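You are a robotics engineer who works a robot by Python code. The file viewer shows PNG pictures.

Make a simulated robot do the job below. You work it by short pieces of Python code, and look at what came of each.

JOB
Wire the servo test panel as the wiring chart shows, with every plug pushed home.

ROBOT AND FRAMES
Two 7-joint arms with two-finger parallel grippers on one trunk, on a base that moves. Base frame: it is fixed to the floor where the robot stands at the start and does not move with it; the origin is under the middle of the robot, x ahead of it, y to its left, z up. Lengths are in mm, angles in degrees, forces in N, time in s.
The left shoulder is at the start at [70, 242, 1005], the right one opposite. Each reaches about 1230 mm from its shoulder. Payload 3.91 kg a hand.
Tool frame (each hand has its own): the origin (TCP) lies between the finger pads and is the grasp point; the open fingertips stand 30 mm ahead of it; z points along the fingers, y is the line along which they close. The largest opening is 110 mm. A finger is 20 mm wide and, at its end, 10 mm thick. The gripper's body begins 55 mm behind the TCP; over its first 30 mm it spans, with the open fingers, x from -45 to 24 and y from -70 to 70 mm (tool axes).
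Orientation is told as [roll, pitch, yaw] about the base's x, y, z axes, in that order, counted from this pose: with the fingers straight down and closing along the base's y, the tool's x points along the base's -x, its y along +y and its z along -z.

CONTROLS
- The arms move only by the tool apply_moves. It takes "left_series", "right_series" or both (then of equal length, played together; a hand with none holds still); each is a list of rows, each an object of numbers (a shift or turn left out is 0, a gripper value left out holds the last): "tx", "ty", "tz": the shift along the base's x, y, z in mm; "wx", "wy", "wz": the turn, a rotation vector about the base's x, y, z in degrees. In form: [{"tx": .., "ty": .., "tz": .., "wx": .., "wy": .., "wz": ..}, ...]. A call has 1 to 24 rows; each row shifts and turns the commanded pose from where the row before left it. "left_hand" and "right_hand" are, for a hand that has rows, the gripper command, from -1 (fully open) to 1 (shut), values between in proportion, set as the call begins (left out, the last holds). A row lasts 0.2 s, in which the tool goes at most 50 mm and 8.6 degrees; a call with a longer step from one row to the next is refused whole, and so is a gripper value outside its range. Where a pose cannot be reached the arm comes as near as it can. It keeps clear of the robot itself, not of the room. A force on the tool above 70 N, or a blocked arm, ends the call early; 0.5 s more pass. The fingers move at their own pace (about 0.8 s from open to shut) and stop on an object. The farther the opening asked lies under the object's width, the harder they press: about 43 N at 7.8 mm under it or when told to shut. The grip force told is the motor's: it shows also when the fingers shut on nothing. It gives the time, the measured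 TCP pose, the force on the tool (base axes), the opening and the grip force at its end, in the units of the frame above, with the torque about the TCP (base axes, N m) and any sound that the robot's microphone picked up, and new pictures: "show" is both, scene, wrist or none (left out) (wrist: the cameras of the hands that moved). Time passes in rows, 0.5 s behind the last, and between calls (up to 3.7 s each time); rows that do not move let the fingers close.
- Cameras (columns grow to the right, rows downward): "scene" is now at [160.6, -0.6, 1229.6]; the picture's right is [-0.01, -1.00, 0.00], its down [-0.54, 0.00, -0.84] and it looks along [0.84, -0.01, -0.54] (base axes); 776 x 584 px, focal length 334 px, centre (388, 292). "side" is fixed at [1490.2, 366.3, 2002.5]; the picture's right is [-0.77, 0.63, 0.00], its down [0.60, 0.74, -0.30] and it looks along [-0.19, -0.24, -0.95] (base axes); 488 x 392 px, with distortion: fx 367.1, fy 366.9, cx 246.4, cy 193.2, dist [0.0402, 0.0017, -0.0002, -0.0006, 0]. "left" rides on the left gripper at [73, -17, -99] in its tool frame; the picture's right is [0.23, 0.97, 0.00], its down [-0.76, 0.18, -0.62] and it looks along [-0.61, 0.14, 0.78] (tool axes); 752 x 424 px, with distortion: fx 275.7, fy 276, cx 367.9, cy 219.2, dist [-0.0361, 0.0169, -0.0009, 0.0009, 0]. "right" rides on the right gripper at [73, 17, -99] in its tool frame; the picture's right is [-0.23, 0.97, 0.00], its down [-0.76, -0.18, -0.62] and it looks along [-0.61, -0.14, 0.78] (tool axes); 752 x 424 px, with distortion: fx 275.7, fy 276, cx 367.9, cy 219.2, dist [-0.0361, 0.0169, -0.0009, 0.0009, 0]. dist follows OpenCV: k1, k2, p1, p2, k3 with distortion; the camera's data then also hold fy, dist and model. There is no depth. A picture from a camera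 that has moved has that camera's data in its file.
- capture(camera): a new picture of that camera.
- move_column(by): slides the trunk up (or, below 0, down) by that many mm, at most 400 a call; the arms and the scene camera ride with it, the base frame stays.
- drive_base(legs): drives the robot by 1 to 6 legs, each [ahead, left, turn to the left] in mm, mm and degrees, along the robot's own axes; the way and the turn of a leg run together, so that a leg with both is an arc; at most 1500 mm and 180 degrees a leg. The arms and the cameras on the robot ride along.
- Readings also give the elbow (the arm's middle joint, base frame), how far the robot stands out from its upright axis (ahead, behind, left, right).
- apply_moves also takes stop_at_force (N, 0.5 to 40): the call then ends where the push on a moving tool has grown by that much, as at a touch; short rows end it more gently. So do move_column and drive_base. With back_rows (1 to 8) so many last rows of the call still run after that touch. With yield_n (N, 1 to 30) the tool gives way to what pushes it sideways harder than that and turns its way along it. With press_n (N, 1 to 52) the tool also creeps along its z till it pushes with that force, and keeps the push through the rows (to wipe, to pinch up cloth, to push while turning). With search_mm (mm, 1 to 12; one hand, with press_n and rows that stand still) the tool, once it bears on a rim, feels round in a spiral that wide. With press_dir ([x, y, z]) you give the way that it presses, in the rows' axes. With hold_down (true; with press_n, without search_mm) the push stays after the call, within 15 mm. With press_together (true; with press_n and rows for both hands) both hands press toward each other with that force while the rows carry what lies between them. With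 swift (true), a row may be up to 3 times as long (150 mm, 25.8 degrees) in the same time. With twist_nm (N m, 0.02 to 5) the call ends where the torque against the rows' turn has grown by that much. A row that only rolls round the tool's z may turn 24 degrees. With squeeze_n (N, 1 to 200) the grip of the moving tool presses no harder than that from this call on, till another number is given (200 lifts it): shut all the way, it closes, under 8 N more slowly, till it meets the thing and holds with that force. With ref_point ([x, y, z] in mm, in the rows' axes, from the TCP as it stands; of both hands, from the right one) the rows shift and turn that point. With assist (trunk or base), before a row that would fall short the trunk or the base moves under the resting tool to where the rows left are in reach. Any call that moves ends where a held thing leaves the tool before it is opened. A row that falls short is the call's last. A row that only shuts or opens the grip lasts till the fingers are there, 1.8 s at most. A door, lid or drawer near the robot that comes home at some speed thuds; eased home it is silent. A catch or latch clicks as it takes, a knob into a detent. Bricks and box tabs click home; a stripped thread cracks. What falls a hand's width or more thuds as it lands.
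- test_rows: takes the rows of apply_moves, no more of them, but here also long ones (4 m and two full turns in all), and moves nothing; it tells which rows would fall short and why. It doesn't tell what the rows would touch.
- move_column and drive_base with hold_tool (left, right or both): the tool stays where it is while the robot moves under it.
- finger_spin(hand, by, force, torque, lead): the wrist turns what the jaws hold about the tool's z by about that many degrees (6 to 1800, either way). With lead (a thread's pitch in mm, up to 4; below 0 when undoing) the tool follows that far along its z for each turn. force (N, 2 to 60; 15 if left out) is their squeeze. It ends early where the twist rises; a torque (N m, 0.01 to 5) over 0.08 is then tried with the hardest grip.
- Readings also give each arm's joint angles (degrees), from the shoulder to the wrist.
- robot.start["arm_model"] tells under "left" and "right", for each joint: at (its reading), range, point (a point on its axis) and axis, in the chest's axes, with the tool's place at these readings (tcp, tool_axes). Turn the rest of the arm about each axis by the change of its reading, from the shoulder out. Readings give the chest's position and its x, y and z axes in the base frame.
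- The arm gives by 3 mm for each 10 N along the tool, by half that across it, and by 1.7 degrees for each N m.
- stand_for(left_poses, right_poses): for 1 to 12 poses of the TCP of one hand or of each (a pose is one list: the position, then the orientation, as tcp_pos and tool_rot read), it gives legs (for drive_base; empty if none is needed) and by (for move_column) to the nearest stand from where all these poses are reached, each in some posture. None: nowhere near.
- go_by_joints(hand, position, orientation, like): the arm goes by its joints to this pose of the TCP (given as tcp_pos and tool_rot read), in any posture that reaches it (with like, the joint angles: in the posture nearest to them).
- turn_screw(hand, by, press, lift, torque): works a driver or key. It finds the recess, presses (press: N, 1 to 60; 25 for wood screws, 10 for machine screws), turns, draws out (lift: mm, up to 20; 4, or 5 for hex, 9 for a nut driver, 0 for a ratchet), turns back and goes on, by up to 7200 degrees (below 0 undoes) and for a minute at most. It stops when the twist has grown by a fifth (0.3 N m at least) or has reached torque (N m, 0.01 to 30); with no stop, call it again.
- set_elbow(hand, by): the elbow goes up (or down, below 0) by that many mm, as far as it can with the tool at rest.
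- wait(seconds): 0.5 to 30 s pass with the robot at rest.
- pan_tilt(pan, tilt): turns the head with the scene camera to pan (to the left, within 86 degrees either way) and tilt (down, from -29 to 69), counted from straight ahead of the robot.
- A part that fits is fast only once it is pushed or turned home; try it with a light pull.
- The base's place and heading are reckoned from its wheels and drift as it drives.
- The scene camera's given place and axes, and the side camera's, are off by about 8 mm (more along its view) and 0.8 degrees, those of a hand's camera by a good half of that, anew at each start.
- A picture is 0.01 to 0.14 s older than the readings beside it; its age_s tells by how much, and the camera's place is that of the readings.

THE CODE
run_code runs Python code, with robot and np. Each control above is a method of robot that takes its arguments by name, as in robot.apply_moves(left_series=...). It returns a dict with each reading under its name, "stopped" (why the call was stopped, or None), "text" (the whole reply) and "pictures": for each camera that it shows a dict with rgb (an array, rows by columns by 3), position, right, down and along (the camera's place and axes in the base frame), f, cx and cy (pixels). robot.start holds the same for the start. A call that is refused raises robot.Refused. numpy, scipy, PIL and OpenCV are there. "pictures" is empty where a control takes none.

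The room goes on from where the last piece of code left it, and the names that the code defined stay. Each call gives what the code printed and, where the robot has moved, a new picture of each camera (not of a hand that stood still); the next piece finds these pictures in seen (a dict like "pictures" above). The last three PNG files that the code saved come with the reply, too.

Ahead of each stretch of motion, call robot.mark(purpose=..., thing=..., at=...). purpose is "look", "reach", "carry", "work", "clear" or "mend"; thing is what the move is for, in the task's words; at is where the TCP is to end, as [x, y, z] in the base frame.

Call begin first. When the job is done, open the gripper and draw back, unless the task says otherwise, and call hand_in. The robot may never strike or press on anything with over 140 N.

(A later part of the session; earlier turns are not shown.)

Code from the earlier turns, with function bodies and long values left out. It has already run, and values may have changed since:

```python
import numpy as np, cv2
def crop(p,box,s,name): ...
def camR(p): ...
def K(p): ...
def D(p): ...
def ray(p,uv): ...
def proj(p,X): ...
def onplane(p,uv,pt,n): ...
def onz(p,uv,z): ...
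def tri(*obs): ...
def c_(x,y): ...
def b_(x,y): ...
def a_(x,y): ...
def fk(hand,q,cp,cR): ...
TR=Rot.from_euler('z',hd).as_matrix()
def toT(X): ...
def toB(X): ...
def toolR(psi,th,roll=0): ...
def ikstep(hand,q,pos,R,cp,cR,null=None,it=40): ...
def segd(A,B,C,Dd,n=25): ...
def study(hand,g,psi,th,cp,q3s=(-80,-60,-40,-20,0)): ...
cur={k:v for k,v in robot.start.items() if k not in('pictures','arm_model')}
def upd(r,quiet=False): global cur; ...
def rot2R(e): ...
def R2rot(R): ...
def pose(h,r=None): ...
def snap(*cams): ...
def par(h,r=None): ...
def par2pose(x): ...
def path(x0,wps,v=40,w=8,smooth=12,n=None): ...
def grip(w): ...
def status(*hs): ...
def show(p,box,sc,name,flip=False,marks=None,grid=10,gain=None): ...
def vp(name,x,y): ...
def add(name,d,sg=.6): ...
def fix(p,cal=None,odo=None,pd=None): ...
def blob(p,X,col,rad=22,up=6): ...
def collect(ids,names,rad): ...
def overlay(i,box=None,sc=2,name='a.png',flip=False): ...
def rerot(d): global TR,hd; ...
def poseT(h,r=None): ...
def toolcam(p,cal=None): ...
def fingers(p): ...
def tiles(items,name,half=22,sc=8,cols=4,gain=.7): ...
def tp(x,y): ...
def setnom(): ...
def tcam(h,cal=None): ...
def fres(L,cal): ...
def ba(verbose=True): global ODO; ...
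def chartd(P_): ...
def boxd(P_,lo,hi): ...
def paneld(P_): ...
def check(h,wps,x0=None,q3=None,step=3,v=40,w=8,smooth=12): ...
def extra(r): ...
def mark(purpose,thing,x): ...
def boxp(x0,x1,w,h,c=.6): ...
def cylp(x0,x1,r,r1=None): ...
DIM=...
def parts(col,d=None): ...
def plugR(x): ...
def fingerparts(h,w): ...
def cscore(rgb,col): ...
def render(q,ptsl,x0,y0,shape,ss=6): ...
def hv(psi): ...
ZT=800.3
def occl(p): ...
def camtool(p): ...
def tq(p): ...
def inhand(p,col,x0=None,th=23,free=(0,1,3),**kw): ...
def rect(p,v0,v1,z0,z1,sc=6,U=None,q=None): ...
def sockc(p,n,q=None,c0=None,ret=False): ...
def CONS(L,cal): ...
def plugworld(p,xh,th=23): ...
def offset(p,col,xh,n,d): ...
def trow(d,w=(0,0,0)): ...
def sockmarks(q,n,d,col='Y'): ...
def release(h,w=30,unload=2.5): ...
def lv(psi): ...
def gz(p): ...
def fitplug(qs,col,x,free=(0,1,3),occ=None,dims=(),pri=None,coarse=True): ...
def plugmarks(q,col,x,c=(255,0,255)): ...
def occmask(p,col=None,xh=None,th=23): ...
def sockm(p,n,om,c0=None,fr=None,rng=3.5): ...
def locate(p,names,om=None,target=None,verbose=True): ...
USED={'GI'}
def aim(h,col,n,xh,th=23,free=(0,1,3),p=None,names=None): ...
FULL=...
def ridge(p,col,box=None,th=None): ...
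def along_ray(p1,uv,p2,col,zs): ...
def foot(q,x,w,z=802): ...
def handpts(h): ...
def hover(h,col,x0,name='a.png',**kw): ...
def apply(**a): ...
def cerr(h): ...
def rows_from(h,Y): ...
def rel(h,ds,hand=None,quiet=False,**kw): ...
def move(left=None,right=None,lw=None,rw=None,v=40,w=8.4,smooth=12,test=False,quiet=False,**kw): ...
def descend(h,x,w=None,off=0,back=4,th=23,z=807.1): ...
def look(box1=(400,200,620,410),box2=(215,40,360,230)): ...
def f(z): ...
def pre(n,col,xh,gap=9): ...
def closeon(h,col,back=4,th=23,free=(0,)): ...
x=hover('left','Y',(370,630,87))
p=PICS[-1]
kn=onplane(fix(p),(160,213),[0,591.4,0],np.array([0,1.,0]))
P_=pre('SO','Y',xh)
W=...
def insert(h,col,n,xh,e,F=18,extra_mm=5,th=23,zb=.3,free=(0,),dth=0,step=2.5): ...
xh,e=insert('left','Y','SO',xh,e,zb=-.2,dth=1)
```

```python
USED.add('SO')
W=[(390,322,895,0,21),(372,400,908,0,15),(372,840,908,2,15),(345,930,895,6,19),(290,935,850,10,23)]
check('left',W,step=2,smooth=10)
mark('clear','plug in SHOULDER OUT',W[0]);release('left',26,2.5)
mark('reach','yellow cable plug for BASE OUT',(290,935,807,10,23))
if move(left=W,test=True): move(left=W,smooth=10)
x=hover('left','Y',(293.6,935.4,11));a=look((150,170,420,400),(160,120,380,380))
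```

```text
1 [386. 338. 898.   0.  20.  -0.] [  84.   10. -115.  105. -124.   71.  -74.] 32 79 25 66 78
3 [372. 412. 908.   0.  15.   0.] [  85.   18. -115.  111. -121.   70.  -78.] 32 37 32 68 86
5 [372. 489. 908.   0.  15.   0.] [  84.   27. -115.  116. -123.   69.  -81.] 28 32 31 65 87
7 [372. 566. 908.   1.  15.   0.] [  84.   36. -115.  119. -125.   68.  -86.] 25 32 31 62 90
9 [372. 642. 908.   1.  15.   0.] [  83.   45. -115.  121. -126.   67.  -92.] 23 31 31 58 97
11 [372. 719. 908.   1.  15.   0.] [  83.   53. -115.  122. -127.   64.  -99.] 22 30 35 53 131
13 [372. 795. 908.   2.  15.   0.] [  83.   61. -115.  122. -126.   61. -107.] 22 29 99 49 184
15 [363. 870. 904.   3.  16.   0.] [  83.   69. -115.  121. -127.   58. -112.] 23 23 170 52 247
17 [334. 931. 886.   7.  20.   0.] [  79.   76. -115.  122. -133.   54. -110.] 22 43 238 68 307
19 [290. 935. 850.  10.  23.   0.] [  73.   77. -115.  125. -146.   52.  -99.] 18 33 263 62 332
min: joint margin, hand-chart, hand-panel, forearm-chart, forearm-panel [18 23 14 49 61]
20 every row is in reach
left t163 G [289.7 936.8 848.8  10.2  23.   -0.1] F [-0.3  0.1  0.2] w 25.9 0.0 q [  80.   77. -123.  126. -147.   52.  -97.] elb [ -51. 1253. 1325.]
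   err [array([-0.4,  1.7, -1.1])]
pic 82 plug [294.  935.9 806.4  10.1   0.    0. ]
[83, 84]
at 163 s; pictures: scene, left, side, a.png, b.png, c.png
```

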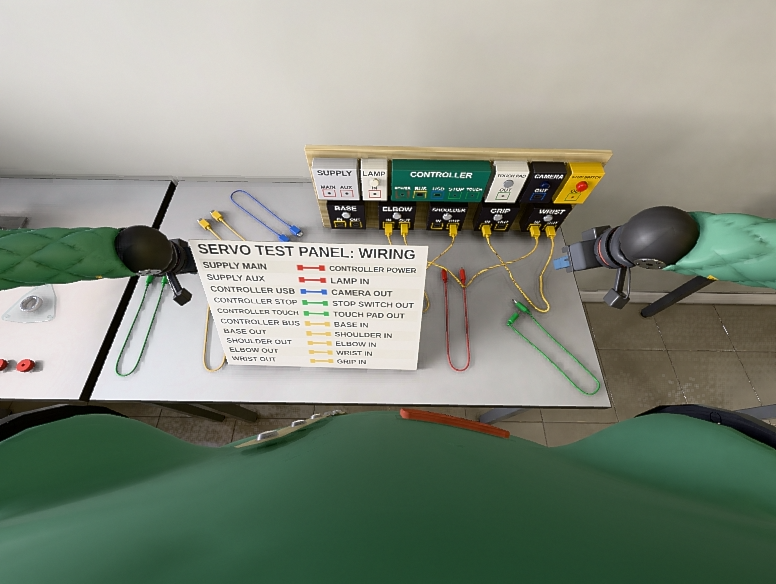

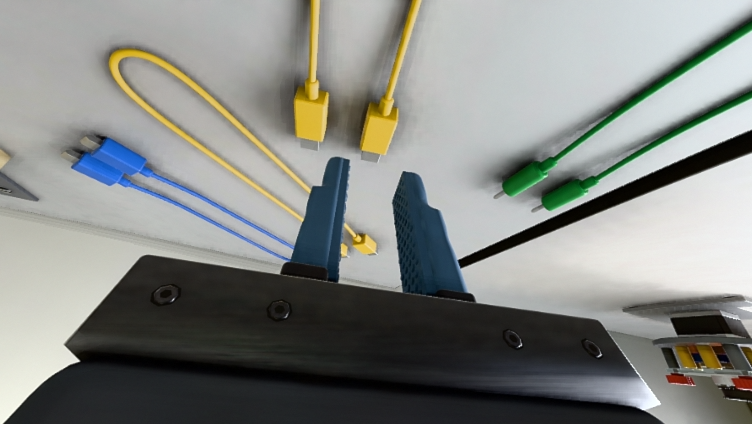

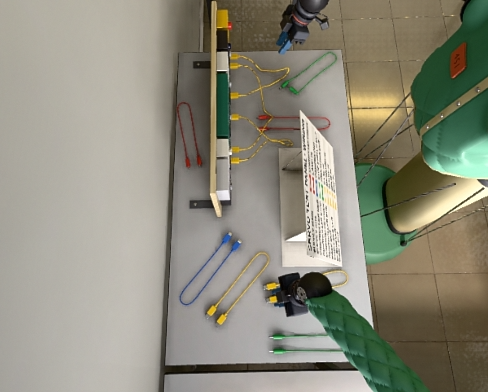

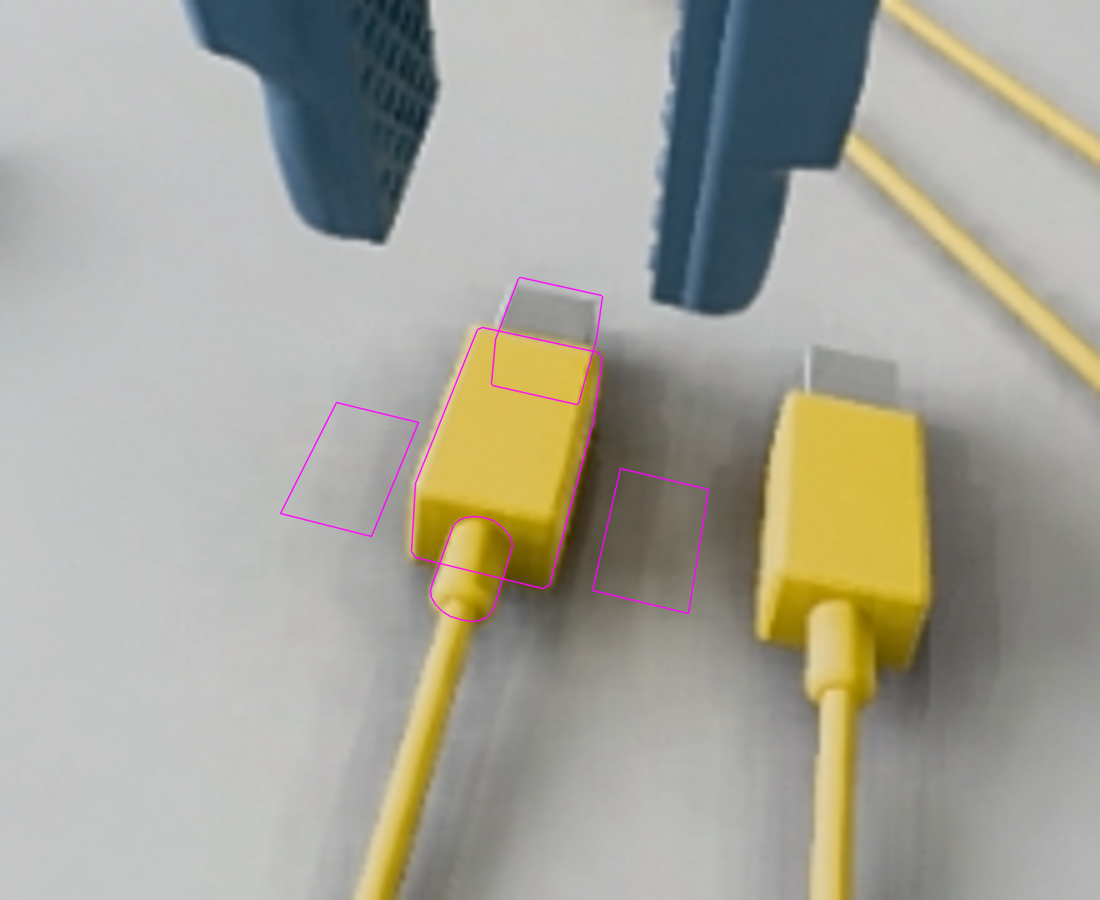

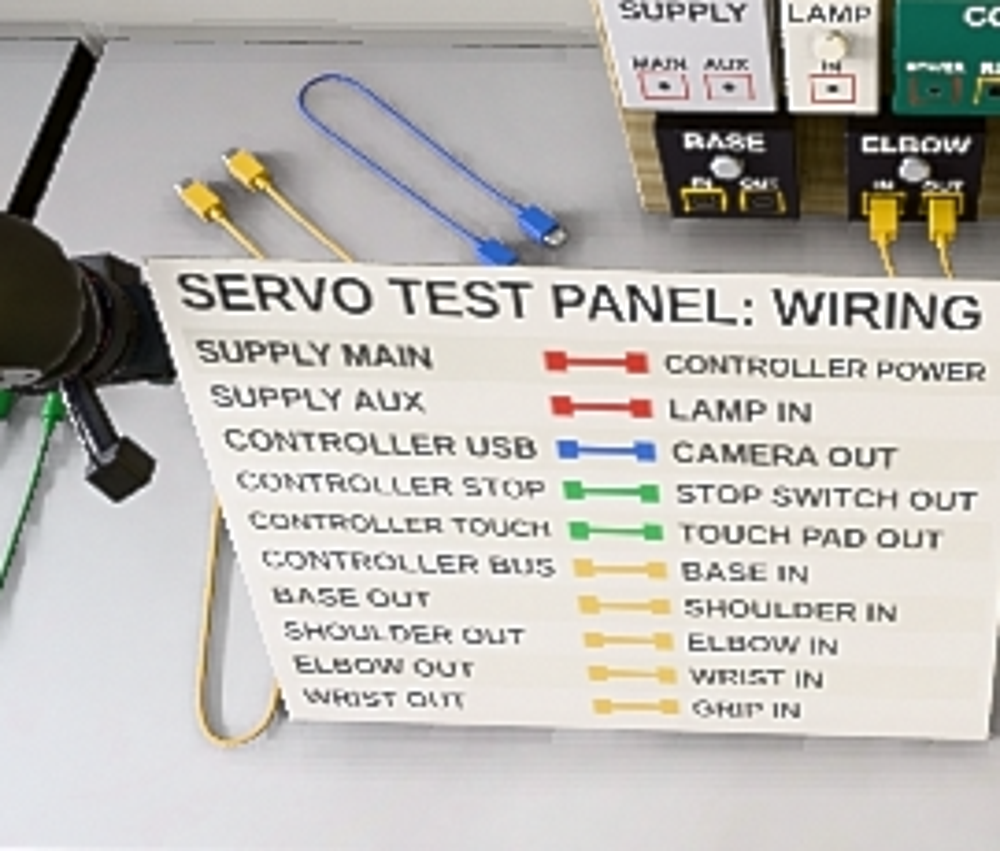

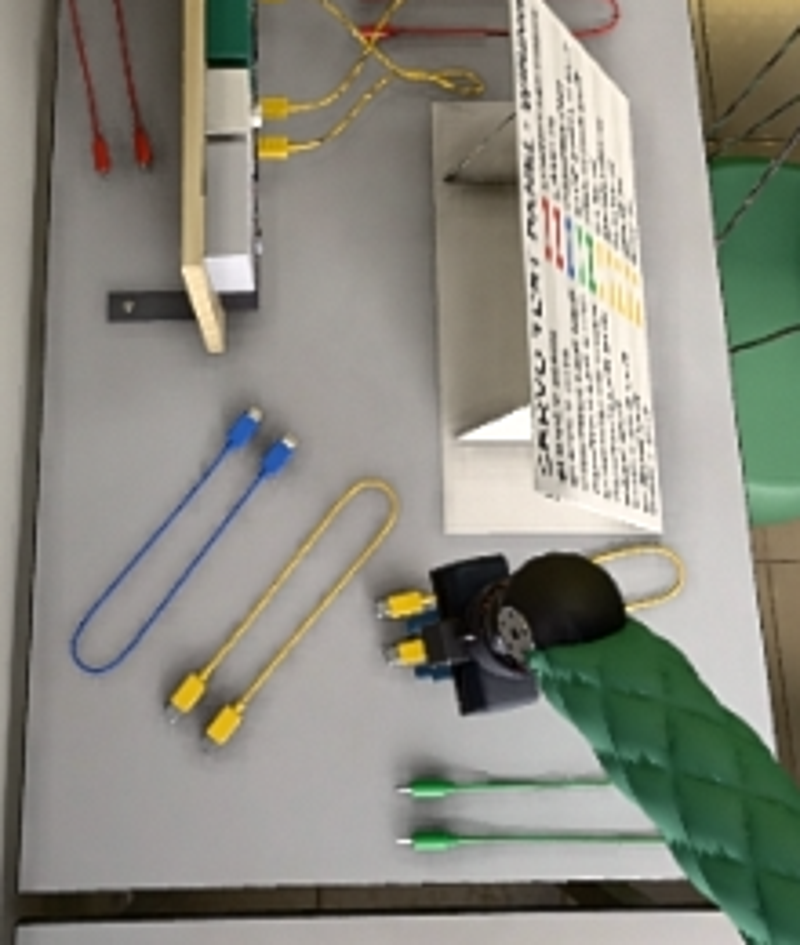

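```python
def closeon(h,col,back=4,th=23,free=(0,)):
    r=rel(h,[(0,0,0)],hand=0);p=snap(h);z=ZT+DIM[col]['H']/2-gz(p)
    if cur[h+'_ft_force'][2]>1.8: z=min(z,DIM[col]['H']/2-6.6)
    xh,c=inhand(p,col,(back,0,z,0),th,coarse=False,free=free)
    if abs(xh[0]-back)>6: print('fit doubtful',xh);xh[0]=back
    print('pic',p['id'],'in hand',xh)
    show(p,(290,120,450,240),6,'h.png',True,gain=.7,marks=plugmarks(c,col,xh));return xh
x[3]=10.5
if descend('left',x,None,0,back=4.5,z=807.2): xh=closeon('left','Y',4.5)
P_=pre('BO','Y',xh)
W=[(295,938,900,10,22),(340,930,1040,8,18),(385,850,1010,4,15),(378,740,915,1,15),(374,620,890,0,16),(376,574,870,0,20),P_]
check('left',W,step=2,smooth=12)
```

```text
left t164 G [289.1 934.3 807.2  10.2  23.   -0.1] F [-0.1  0.8 -0.1] w 25.9 0.1 q [  75.   74. -122.  122. -152.   50.  -92.] elb [ -26. 1245. 1316.]
   err [array([-0.5, -0.8,  0.1])]
left t165 G [288.8 934.4 806.9  10.2  23.   -0.1] F [1.2 0.4 0.6] w 15.8 42.8 q [  75.   74. -122.  122. -152.   50.  -92.] elb [ -26. 1245. 1316.]
pic 85 in hand [ 3.4  0.  -0.3  0.   0.   0. ]
1 [293. 937. 866.  10.  22.  -0.] [  81.   77. -122.  125. -144.   52.  -99.] 19 34 263 65 332
3 [309. 936. 943.   9.  21.  -0.] [  91.   79. -122.  128. -132.   57. -108.] 16 38 255 97 337
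5 [ 333.  931. 1017.    8.   19.    0.] [ 100.   79. -122.  129. -120.   63. -115.] 15 57 243 151 347
7 [ 366.  884. 1023.    6.   16.    0.] [ 101.   72. -122.  126. -116.   63. -114.] 18 50 188 148 300
9 [383. 822. 985.   3.  15.   0.] [  97.   63. -122.  123. -117.   61. -109.] 21 33 117 116 229
11 [379. 762. 934.   2.  15.   0.] [  92.   56. -122.  122. -123.   60. -101.] 22 23 65 76 167
13 [376. 691. 905.   1.  15.   0.] [  89.   47. -122.  121. -126.   61.  -93.] 23 35 27 58 112
15 [374. 615. 887.   0.  17.   0.] [  87.   38. -122.  119. -129.   62.  -85.] 25 42 32 47 83
17 [385. 572. 860.   0.  23.   0.] [  84.   33. -122.  117. -139.   64.  -78.] 25 26 31 27 78
min: joint margin, hand-chart, hand-panel, forearm-chart, forearm-panel [15 22 27 27 78]
at 165 s; pictures: scene, left, side, h.png
```

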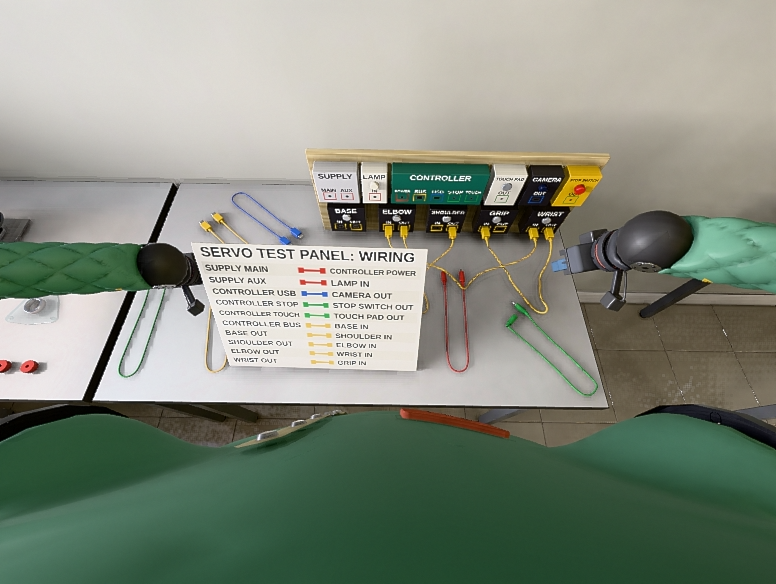

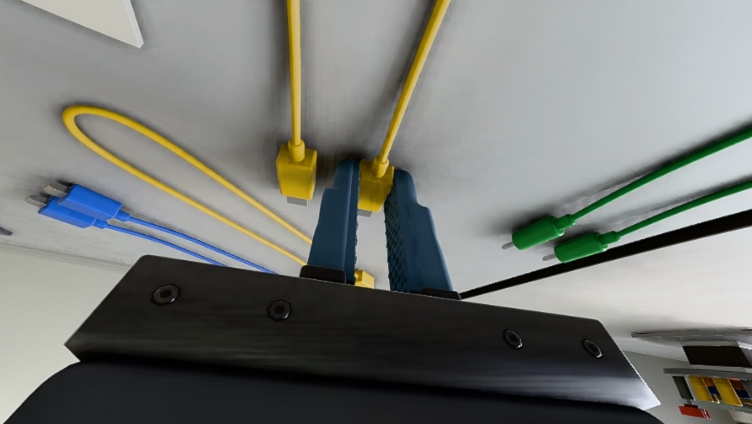

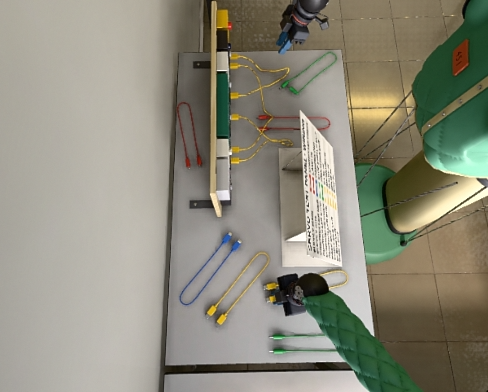

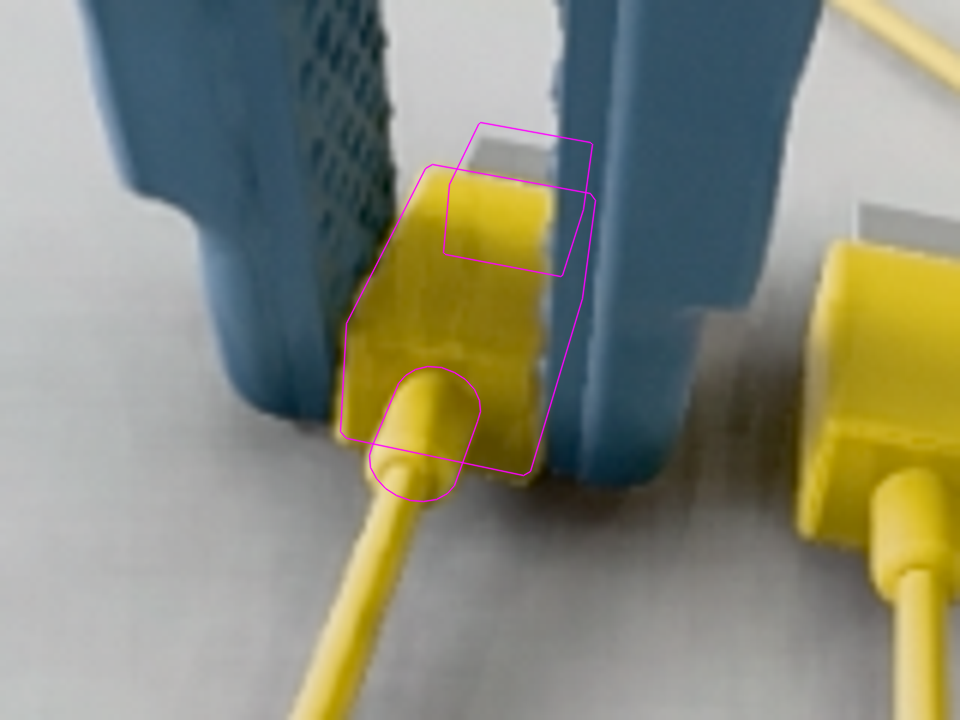

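```python
xh[2]=-.6
mark('carry','yellow cable plug to BASE OUT',P_)
W1=[(298,940,900,10,22),(360,935,1040,8,18),(400,860,1040,4,15)]
if move(left=W1,test=True): move(left=W1)
a=look((120,130,400,400),(160,150,380,380))
```

```text
10 every row is in reach
left t168 G [ 401.1  859.5 1039.5    4.4   14.9    0.3] F [-0.   0.4  0.6] w 15.8 43.5 q [  94.   69. -111.  124. -112.   68. -116.] elb [  29. 1227. 1384.]
   err [array([ 0.9, -0.5, -0.3])]
[86, 87]
at 168 s; pictures: scene, left, side, b.png, c.png
```

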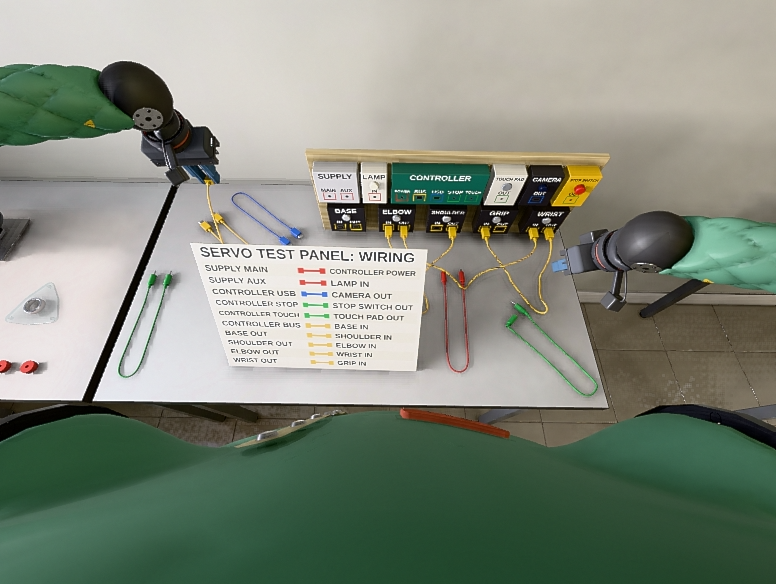

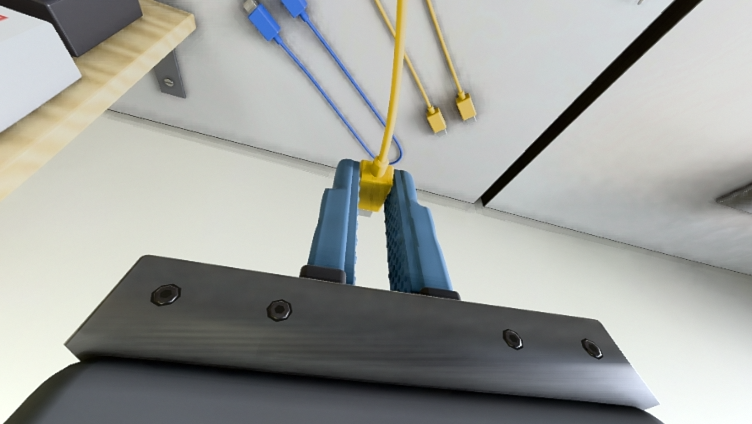

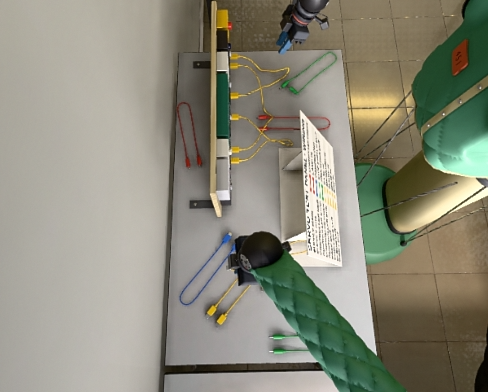

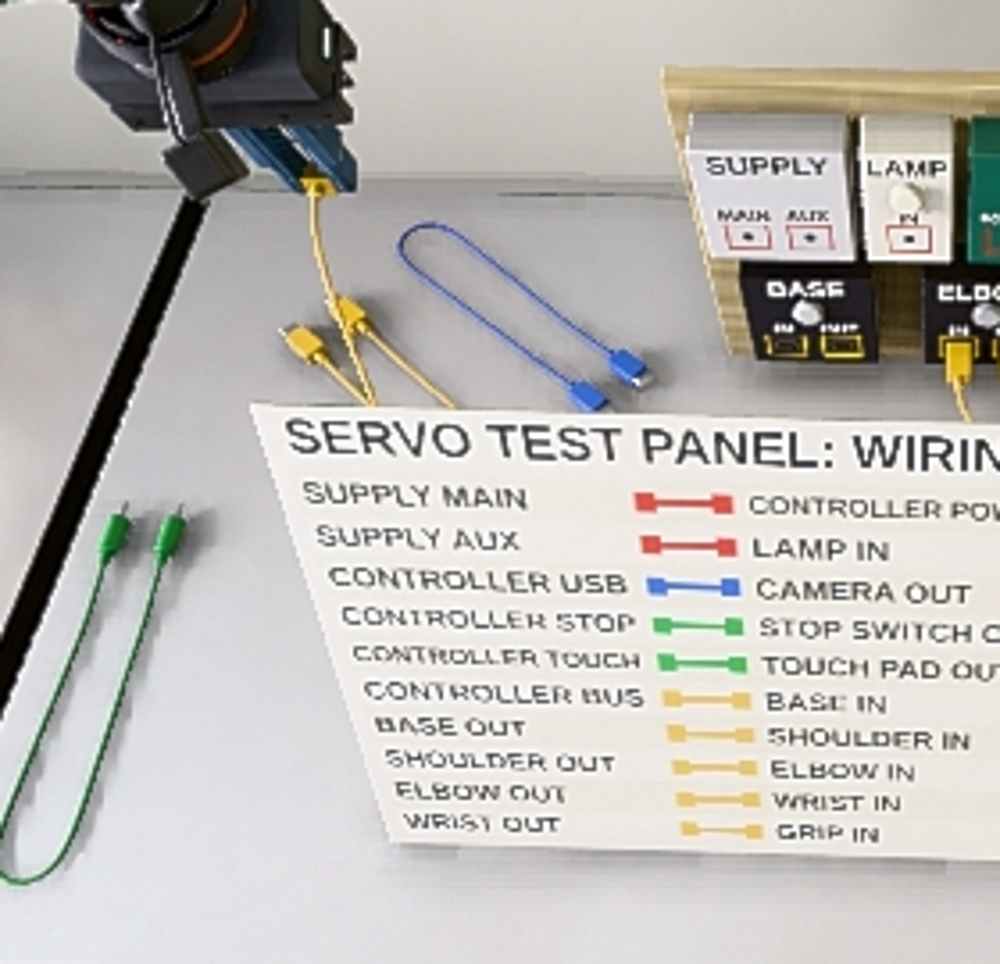

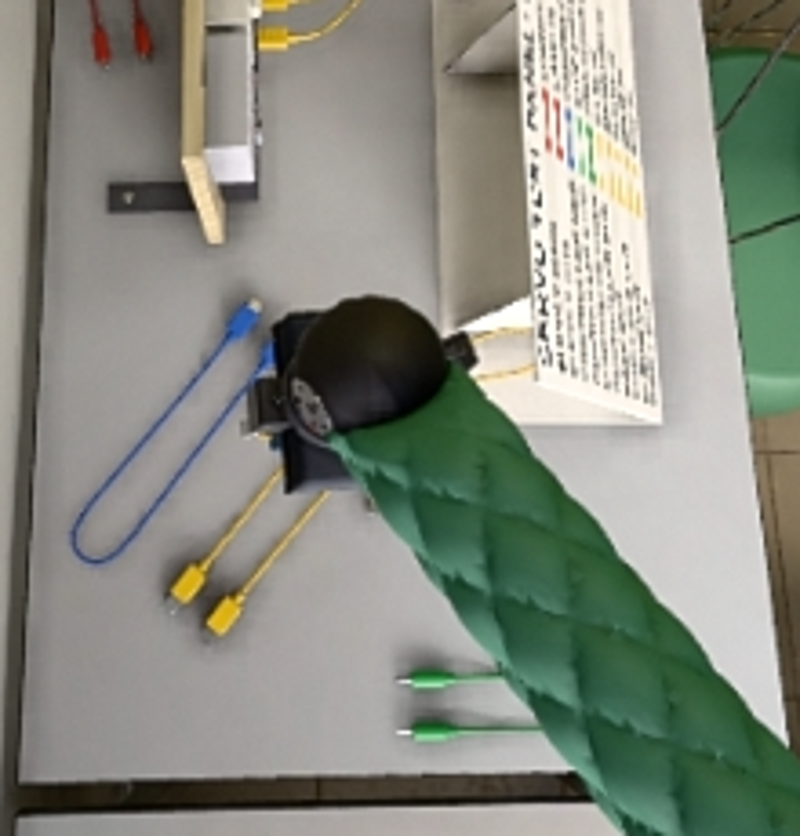

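```python
W=[(400,790,975,2,15),(378,720,910,1,15),(374,620,890,0,16),(376,574,870,0,20),P_]
check('left',W,step=20,smooth=10,v=32)
if move(left=W,test=True,v=32): move(left=W,smooth=10,v=32)
xh,e=aim('left','Y','BO',xh,free=(0,1));a=look((120,130,400,400),(160,150,380,380))
```

```text
12 [385. 572. 860.   0.  23.   0.] [  74.   37. -111.  117. -141.   70.  -85.] 23 26 31 21 79
min: joint margin, hand-chart, hand-panel, forearm-chart, forearm-panel [22 26 27 21 79]
13 every row is in reach
left t172 G [384.6 570.  860.8  -0.   23.3  -0.4] F [-0.7 -0.1  0.7] w 15.8 43.0 q [  76.   37. -112.  119. -141.   70.  -83.] elb [ 244. 1035. 1256.]
   err [array([-0.6, -1.2,  0.8])]
pic 88 in hand [ 3.7  0.2 -0.6  0.   0.   0. ]
    BO [-0.25, -0.5] score 0.92 vis 8 12
    SI [-0.12, -0.12] score 0.93 vis 20 13
panel shift [0.04, -0.25, -0.37]
tip [415.9 570.  860.4] socket-tip [9.09, 1.3, -1.65] plug ypr [-0.1 -0.2 -0.5]
[89, 90]
at 172 s; pictures: scene, left, side, a.png, b.png, c.png
```

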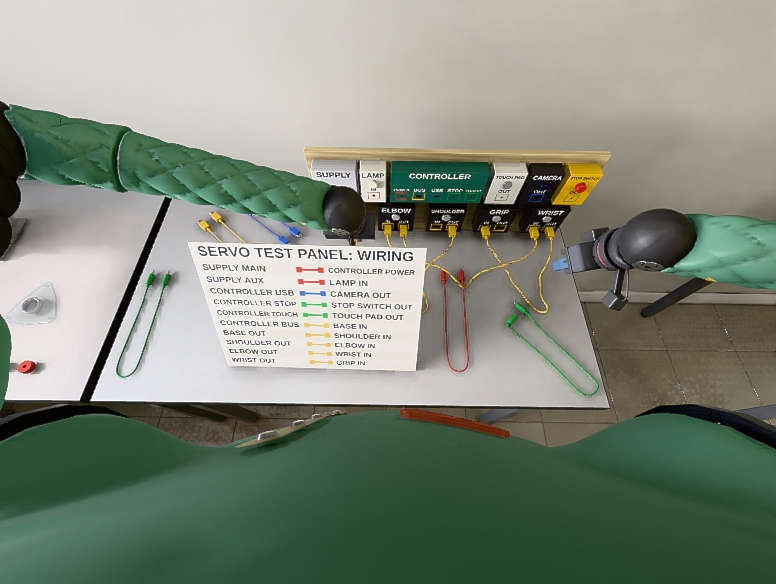

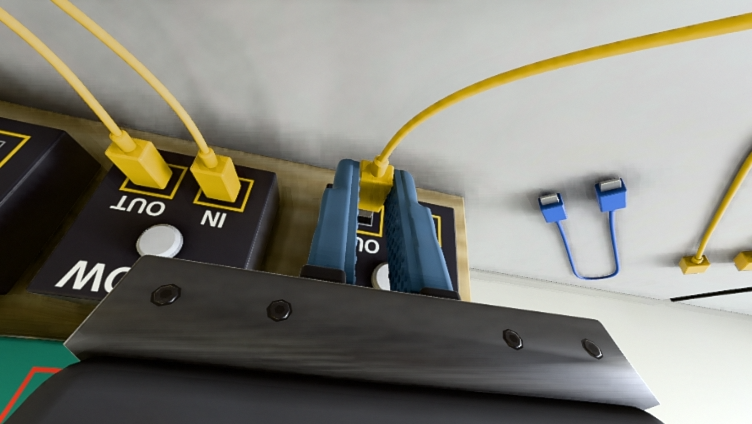

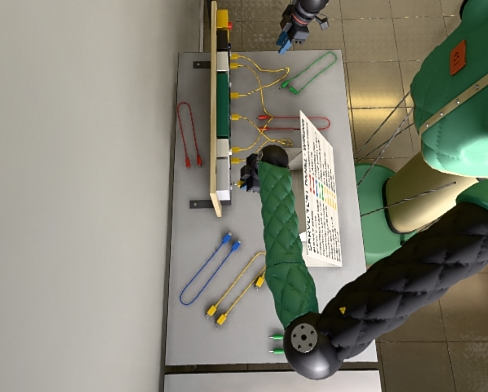

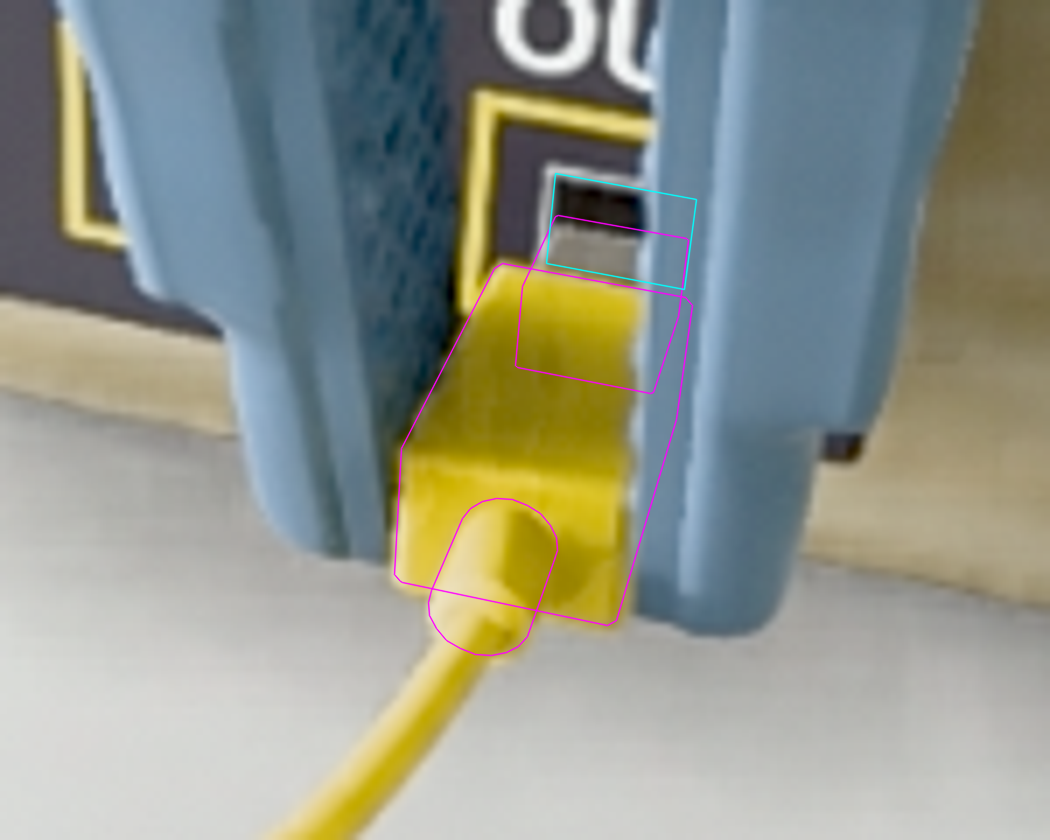

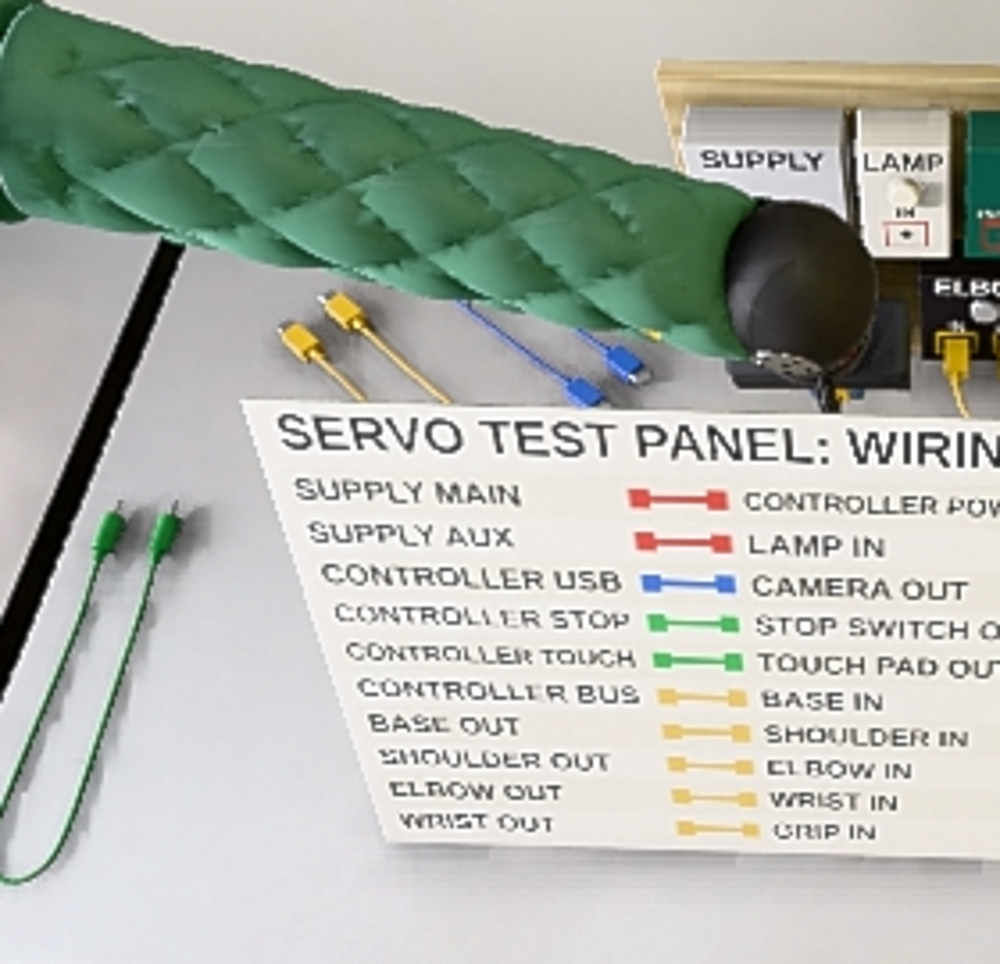

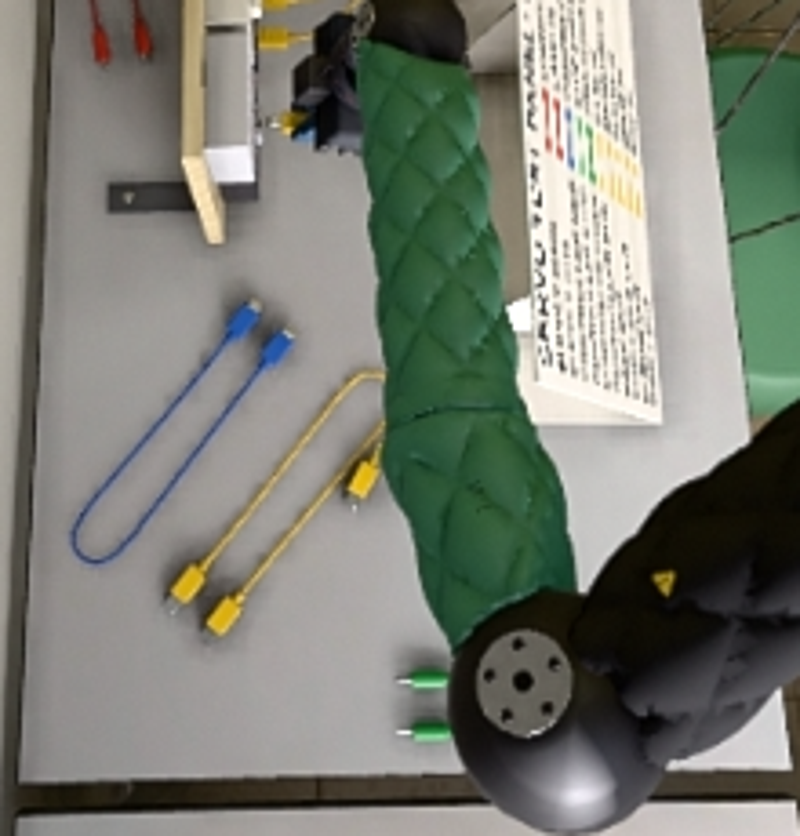

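```python
xh,e=insert('left','Y','BO',xh,e,zb=.3)
status('left')
import inspect
```

```text
>> heard: snap
left t175 G [408.2 571.2 860.8  -0.1  22.7  -0.3] F [-13.6  -0.2   4.3] w 15.8 43.1 q [  77.   36. -113.  116. -139.   68.  -85.] elb [ 248. 1027. 1262.]
moved [23.6  1.3 -0.  -0.1 -0.6  0.1] expected 22.094341862282192 torque [0.0, 0.17, 0.01]
pic 91 in hand [ 3.6  0.2 -0.6  0.   0.   0. ]
    BI [-0.62, 0.0] score 0.88 vis 22 30
panel shift [0.18, -0.53, -0.09]
tip [438.  571.  859.7] socket-tip [-12.89, -0.04, -0.58] plug ypr [-0.3  0.4 -0.3]
left t175 G [408.2 571.2 860.8  -0.1  22.7  -0.3] F [-13.6  -0.2   4.3] w 15.8 43.1 q [  77.   36. -113.  116. -139.   68.  -85.] elb [ 248. 1027. 1262.]
at 175 s; pictures: scene, left, side, a.png
```

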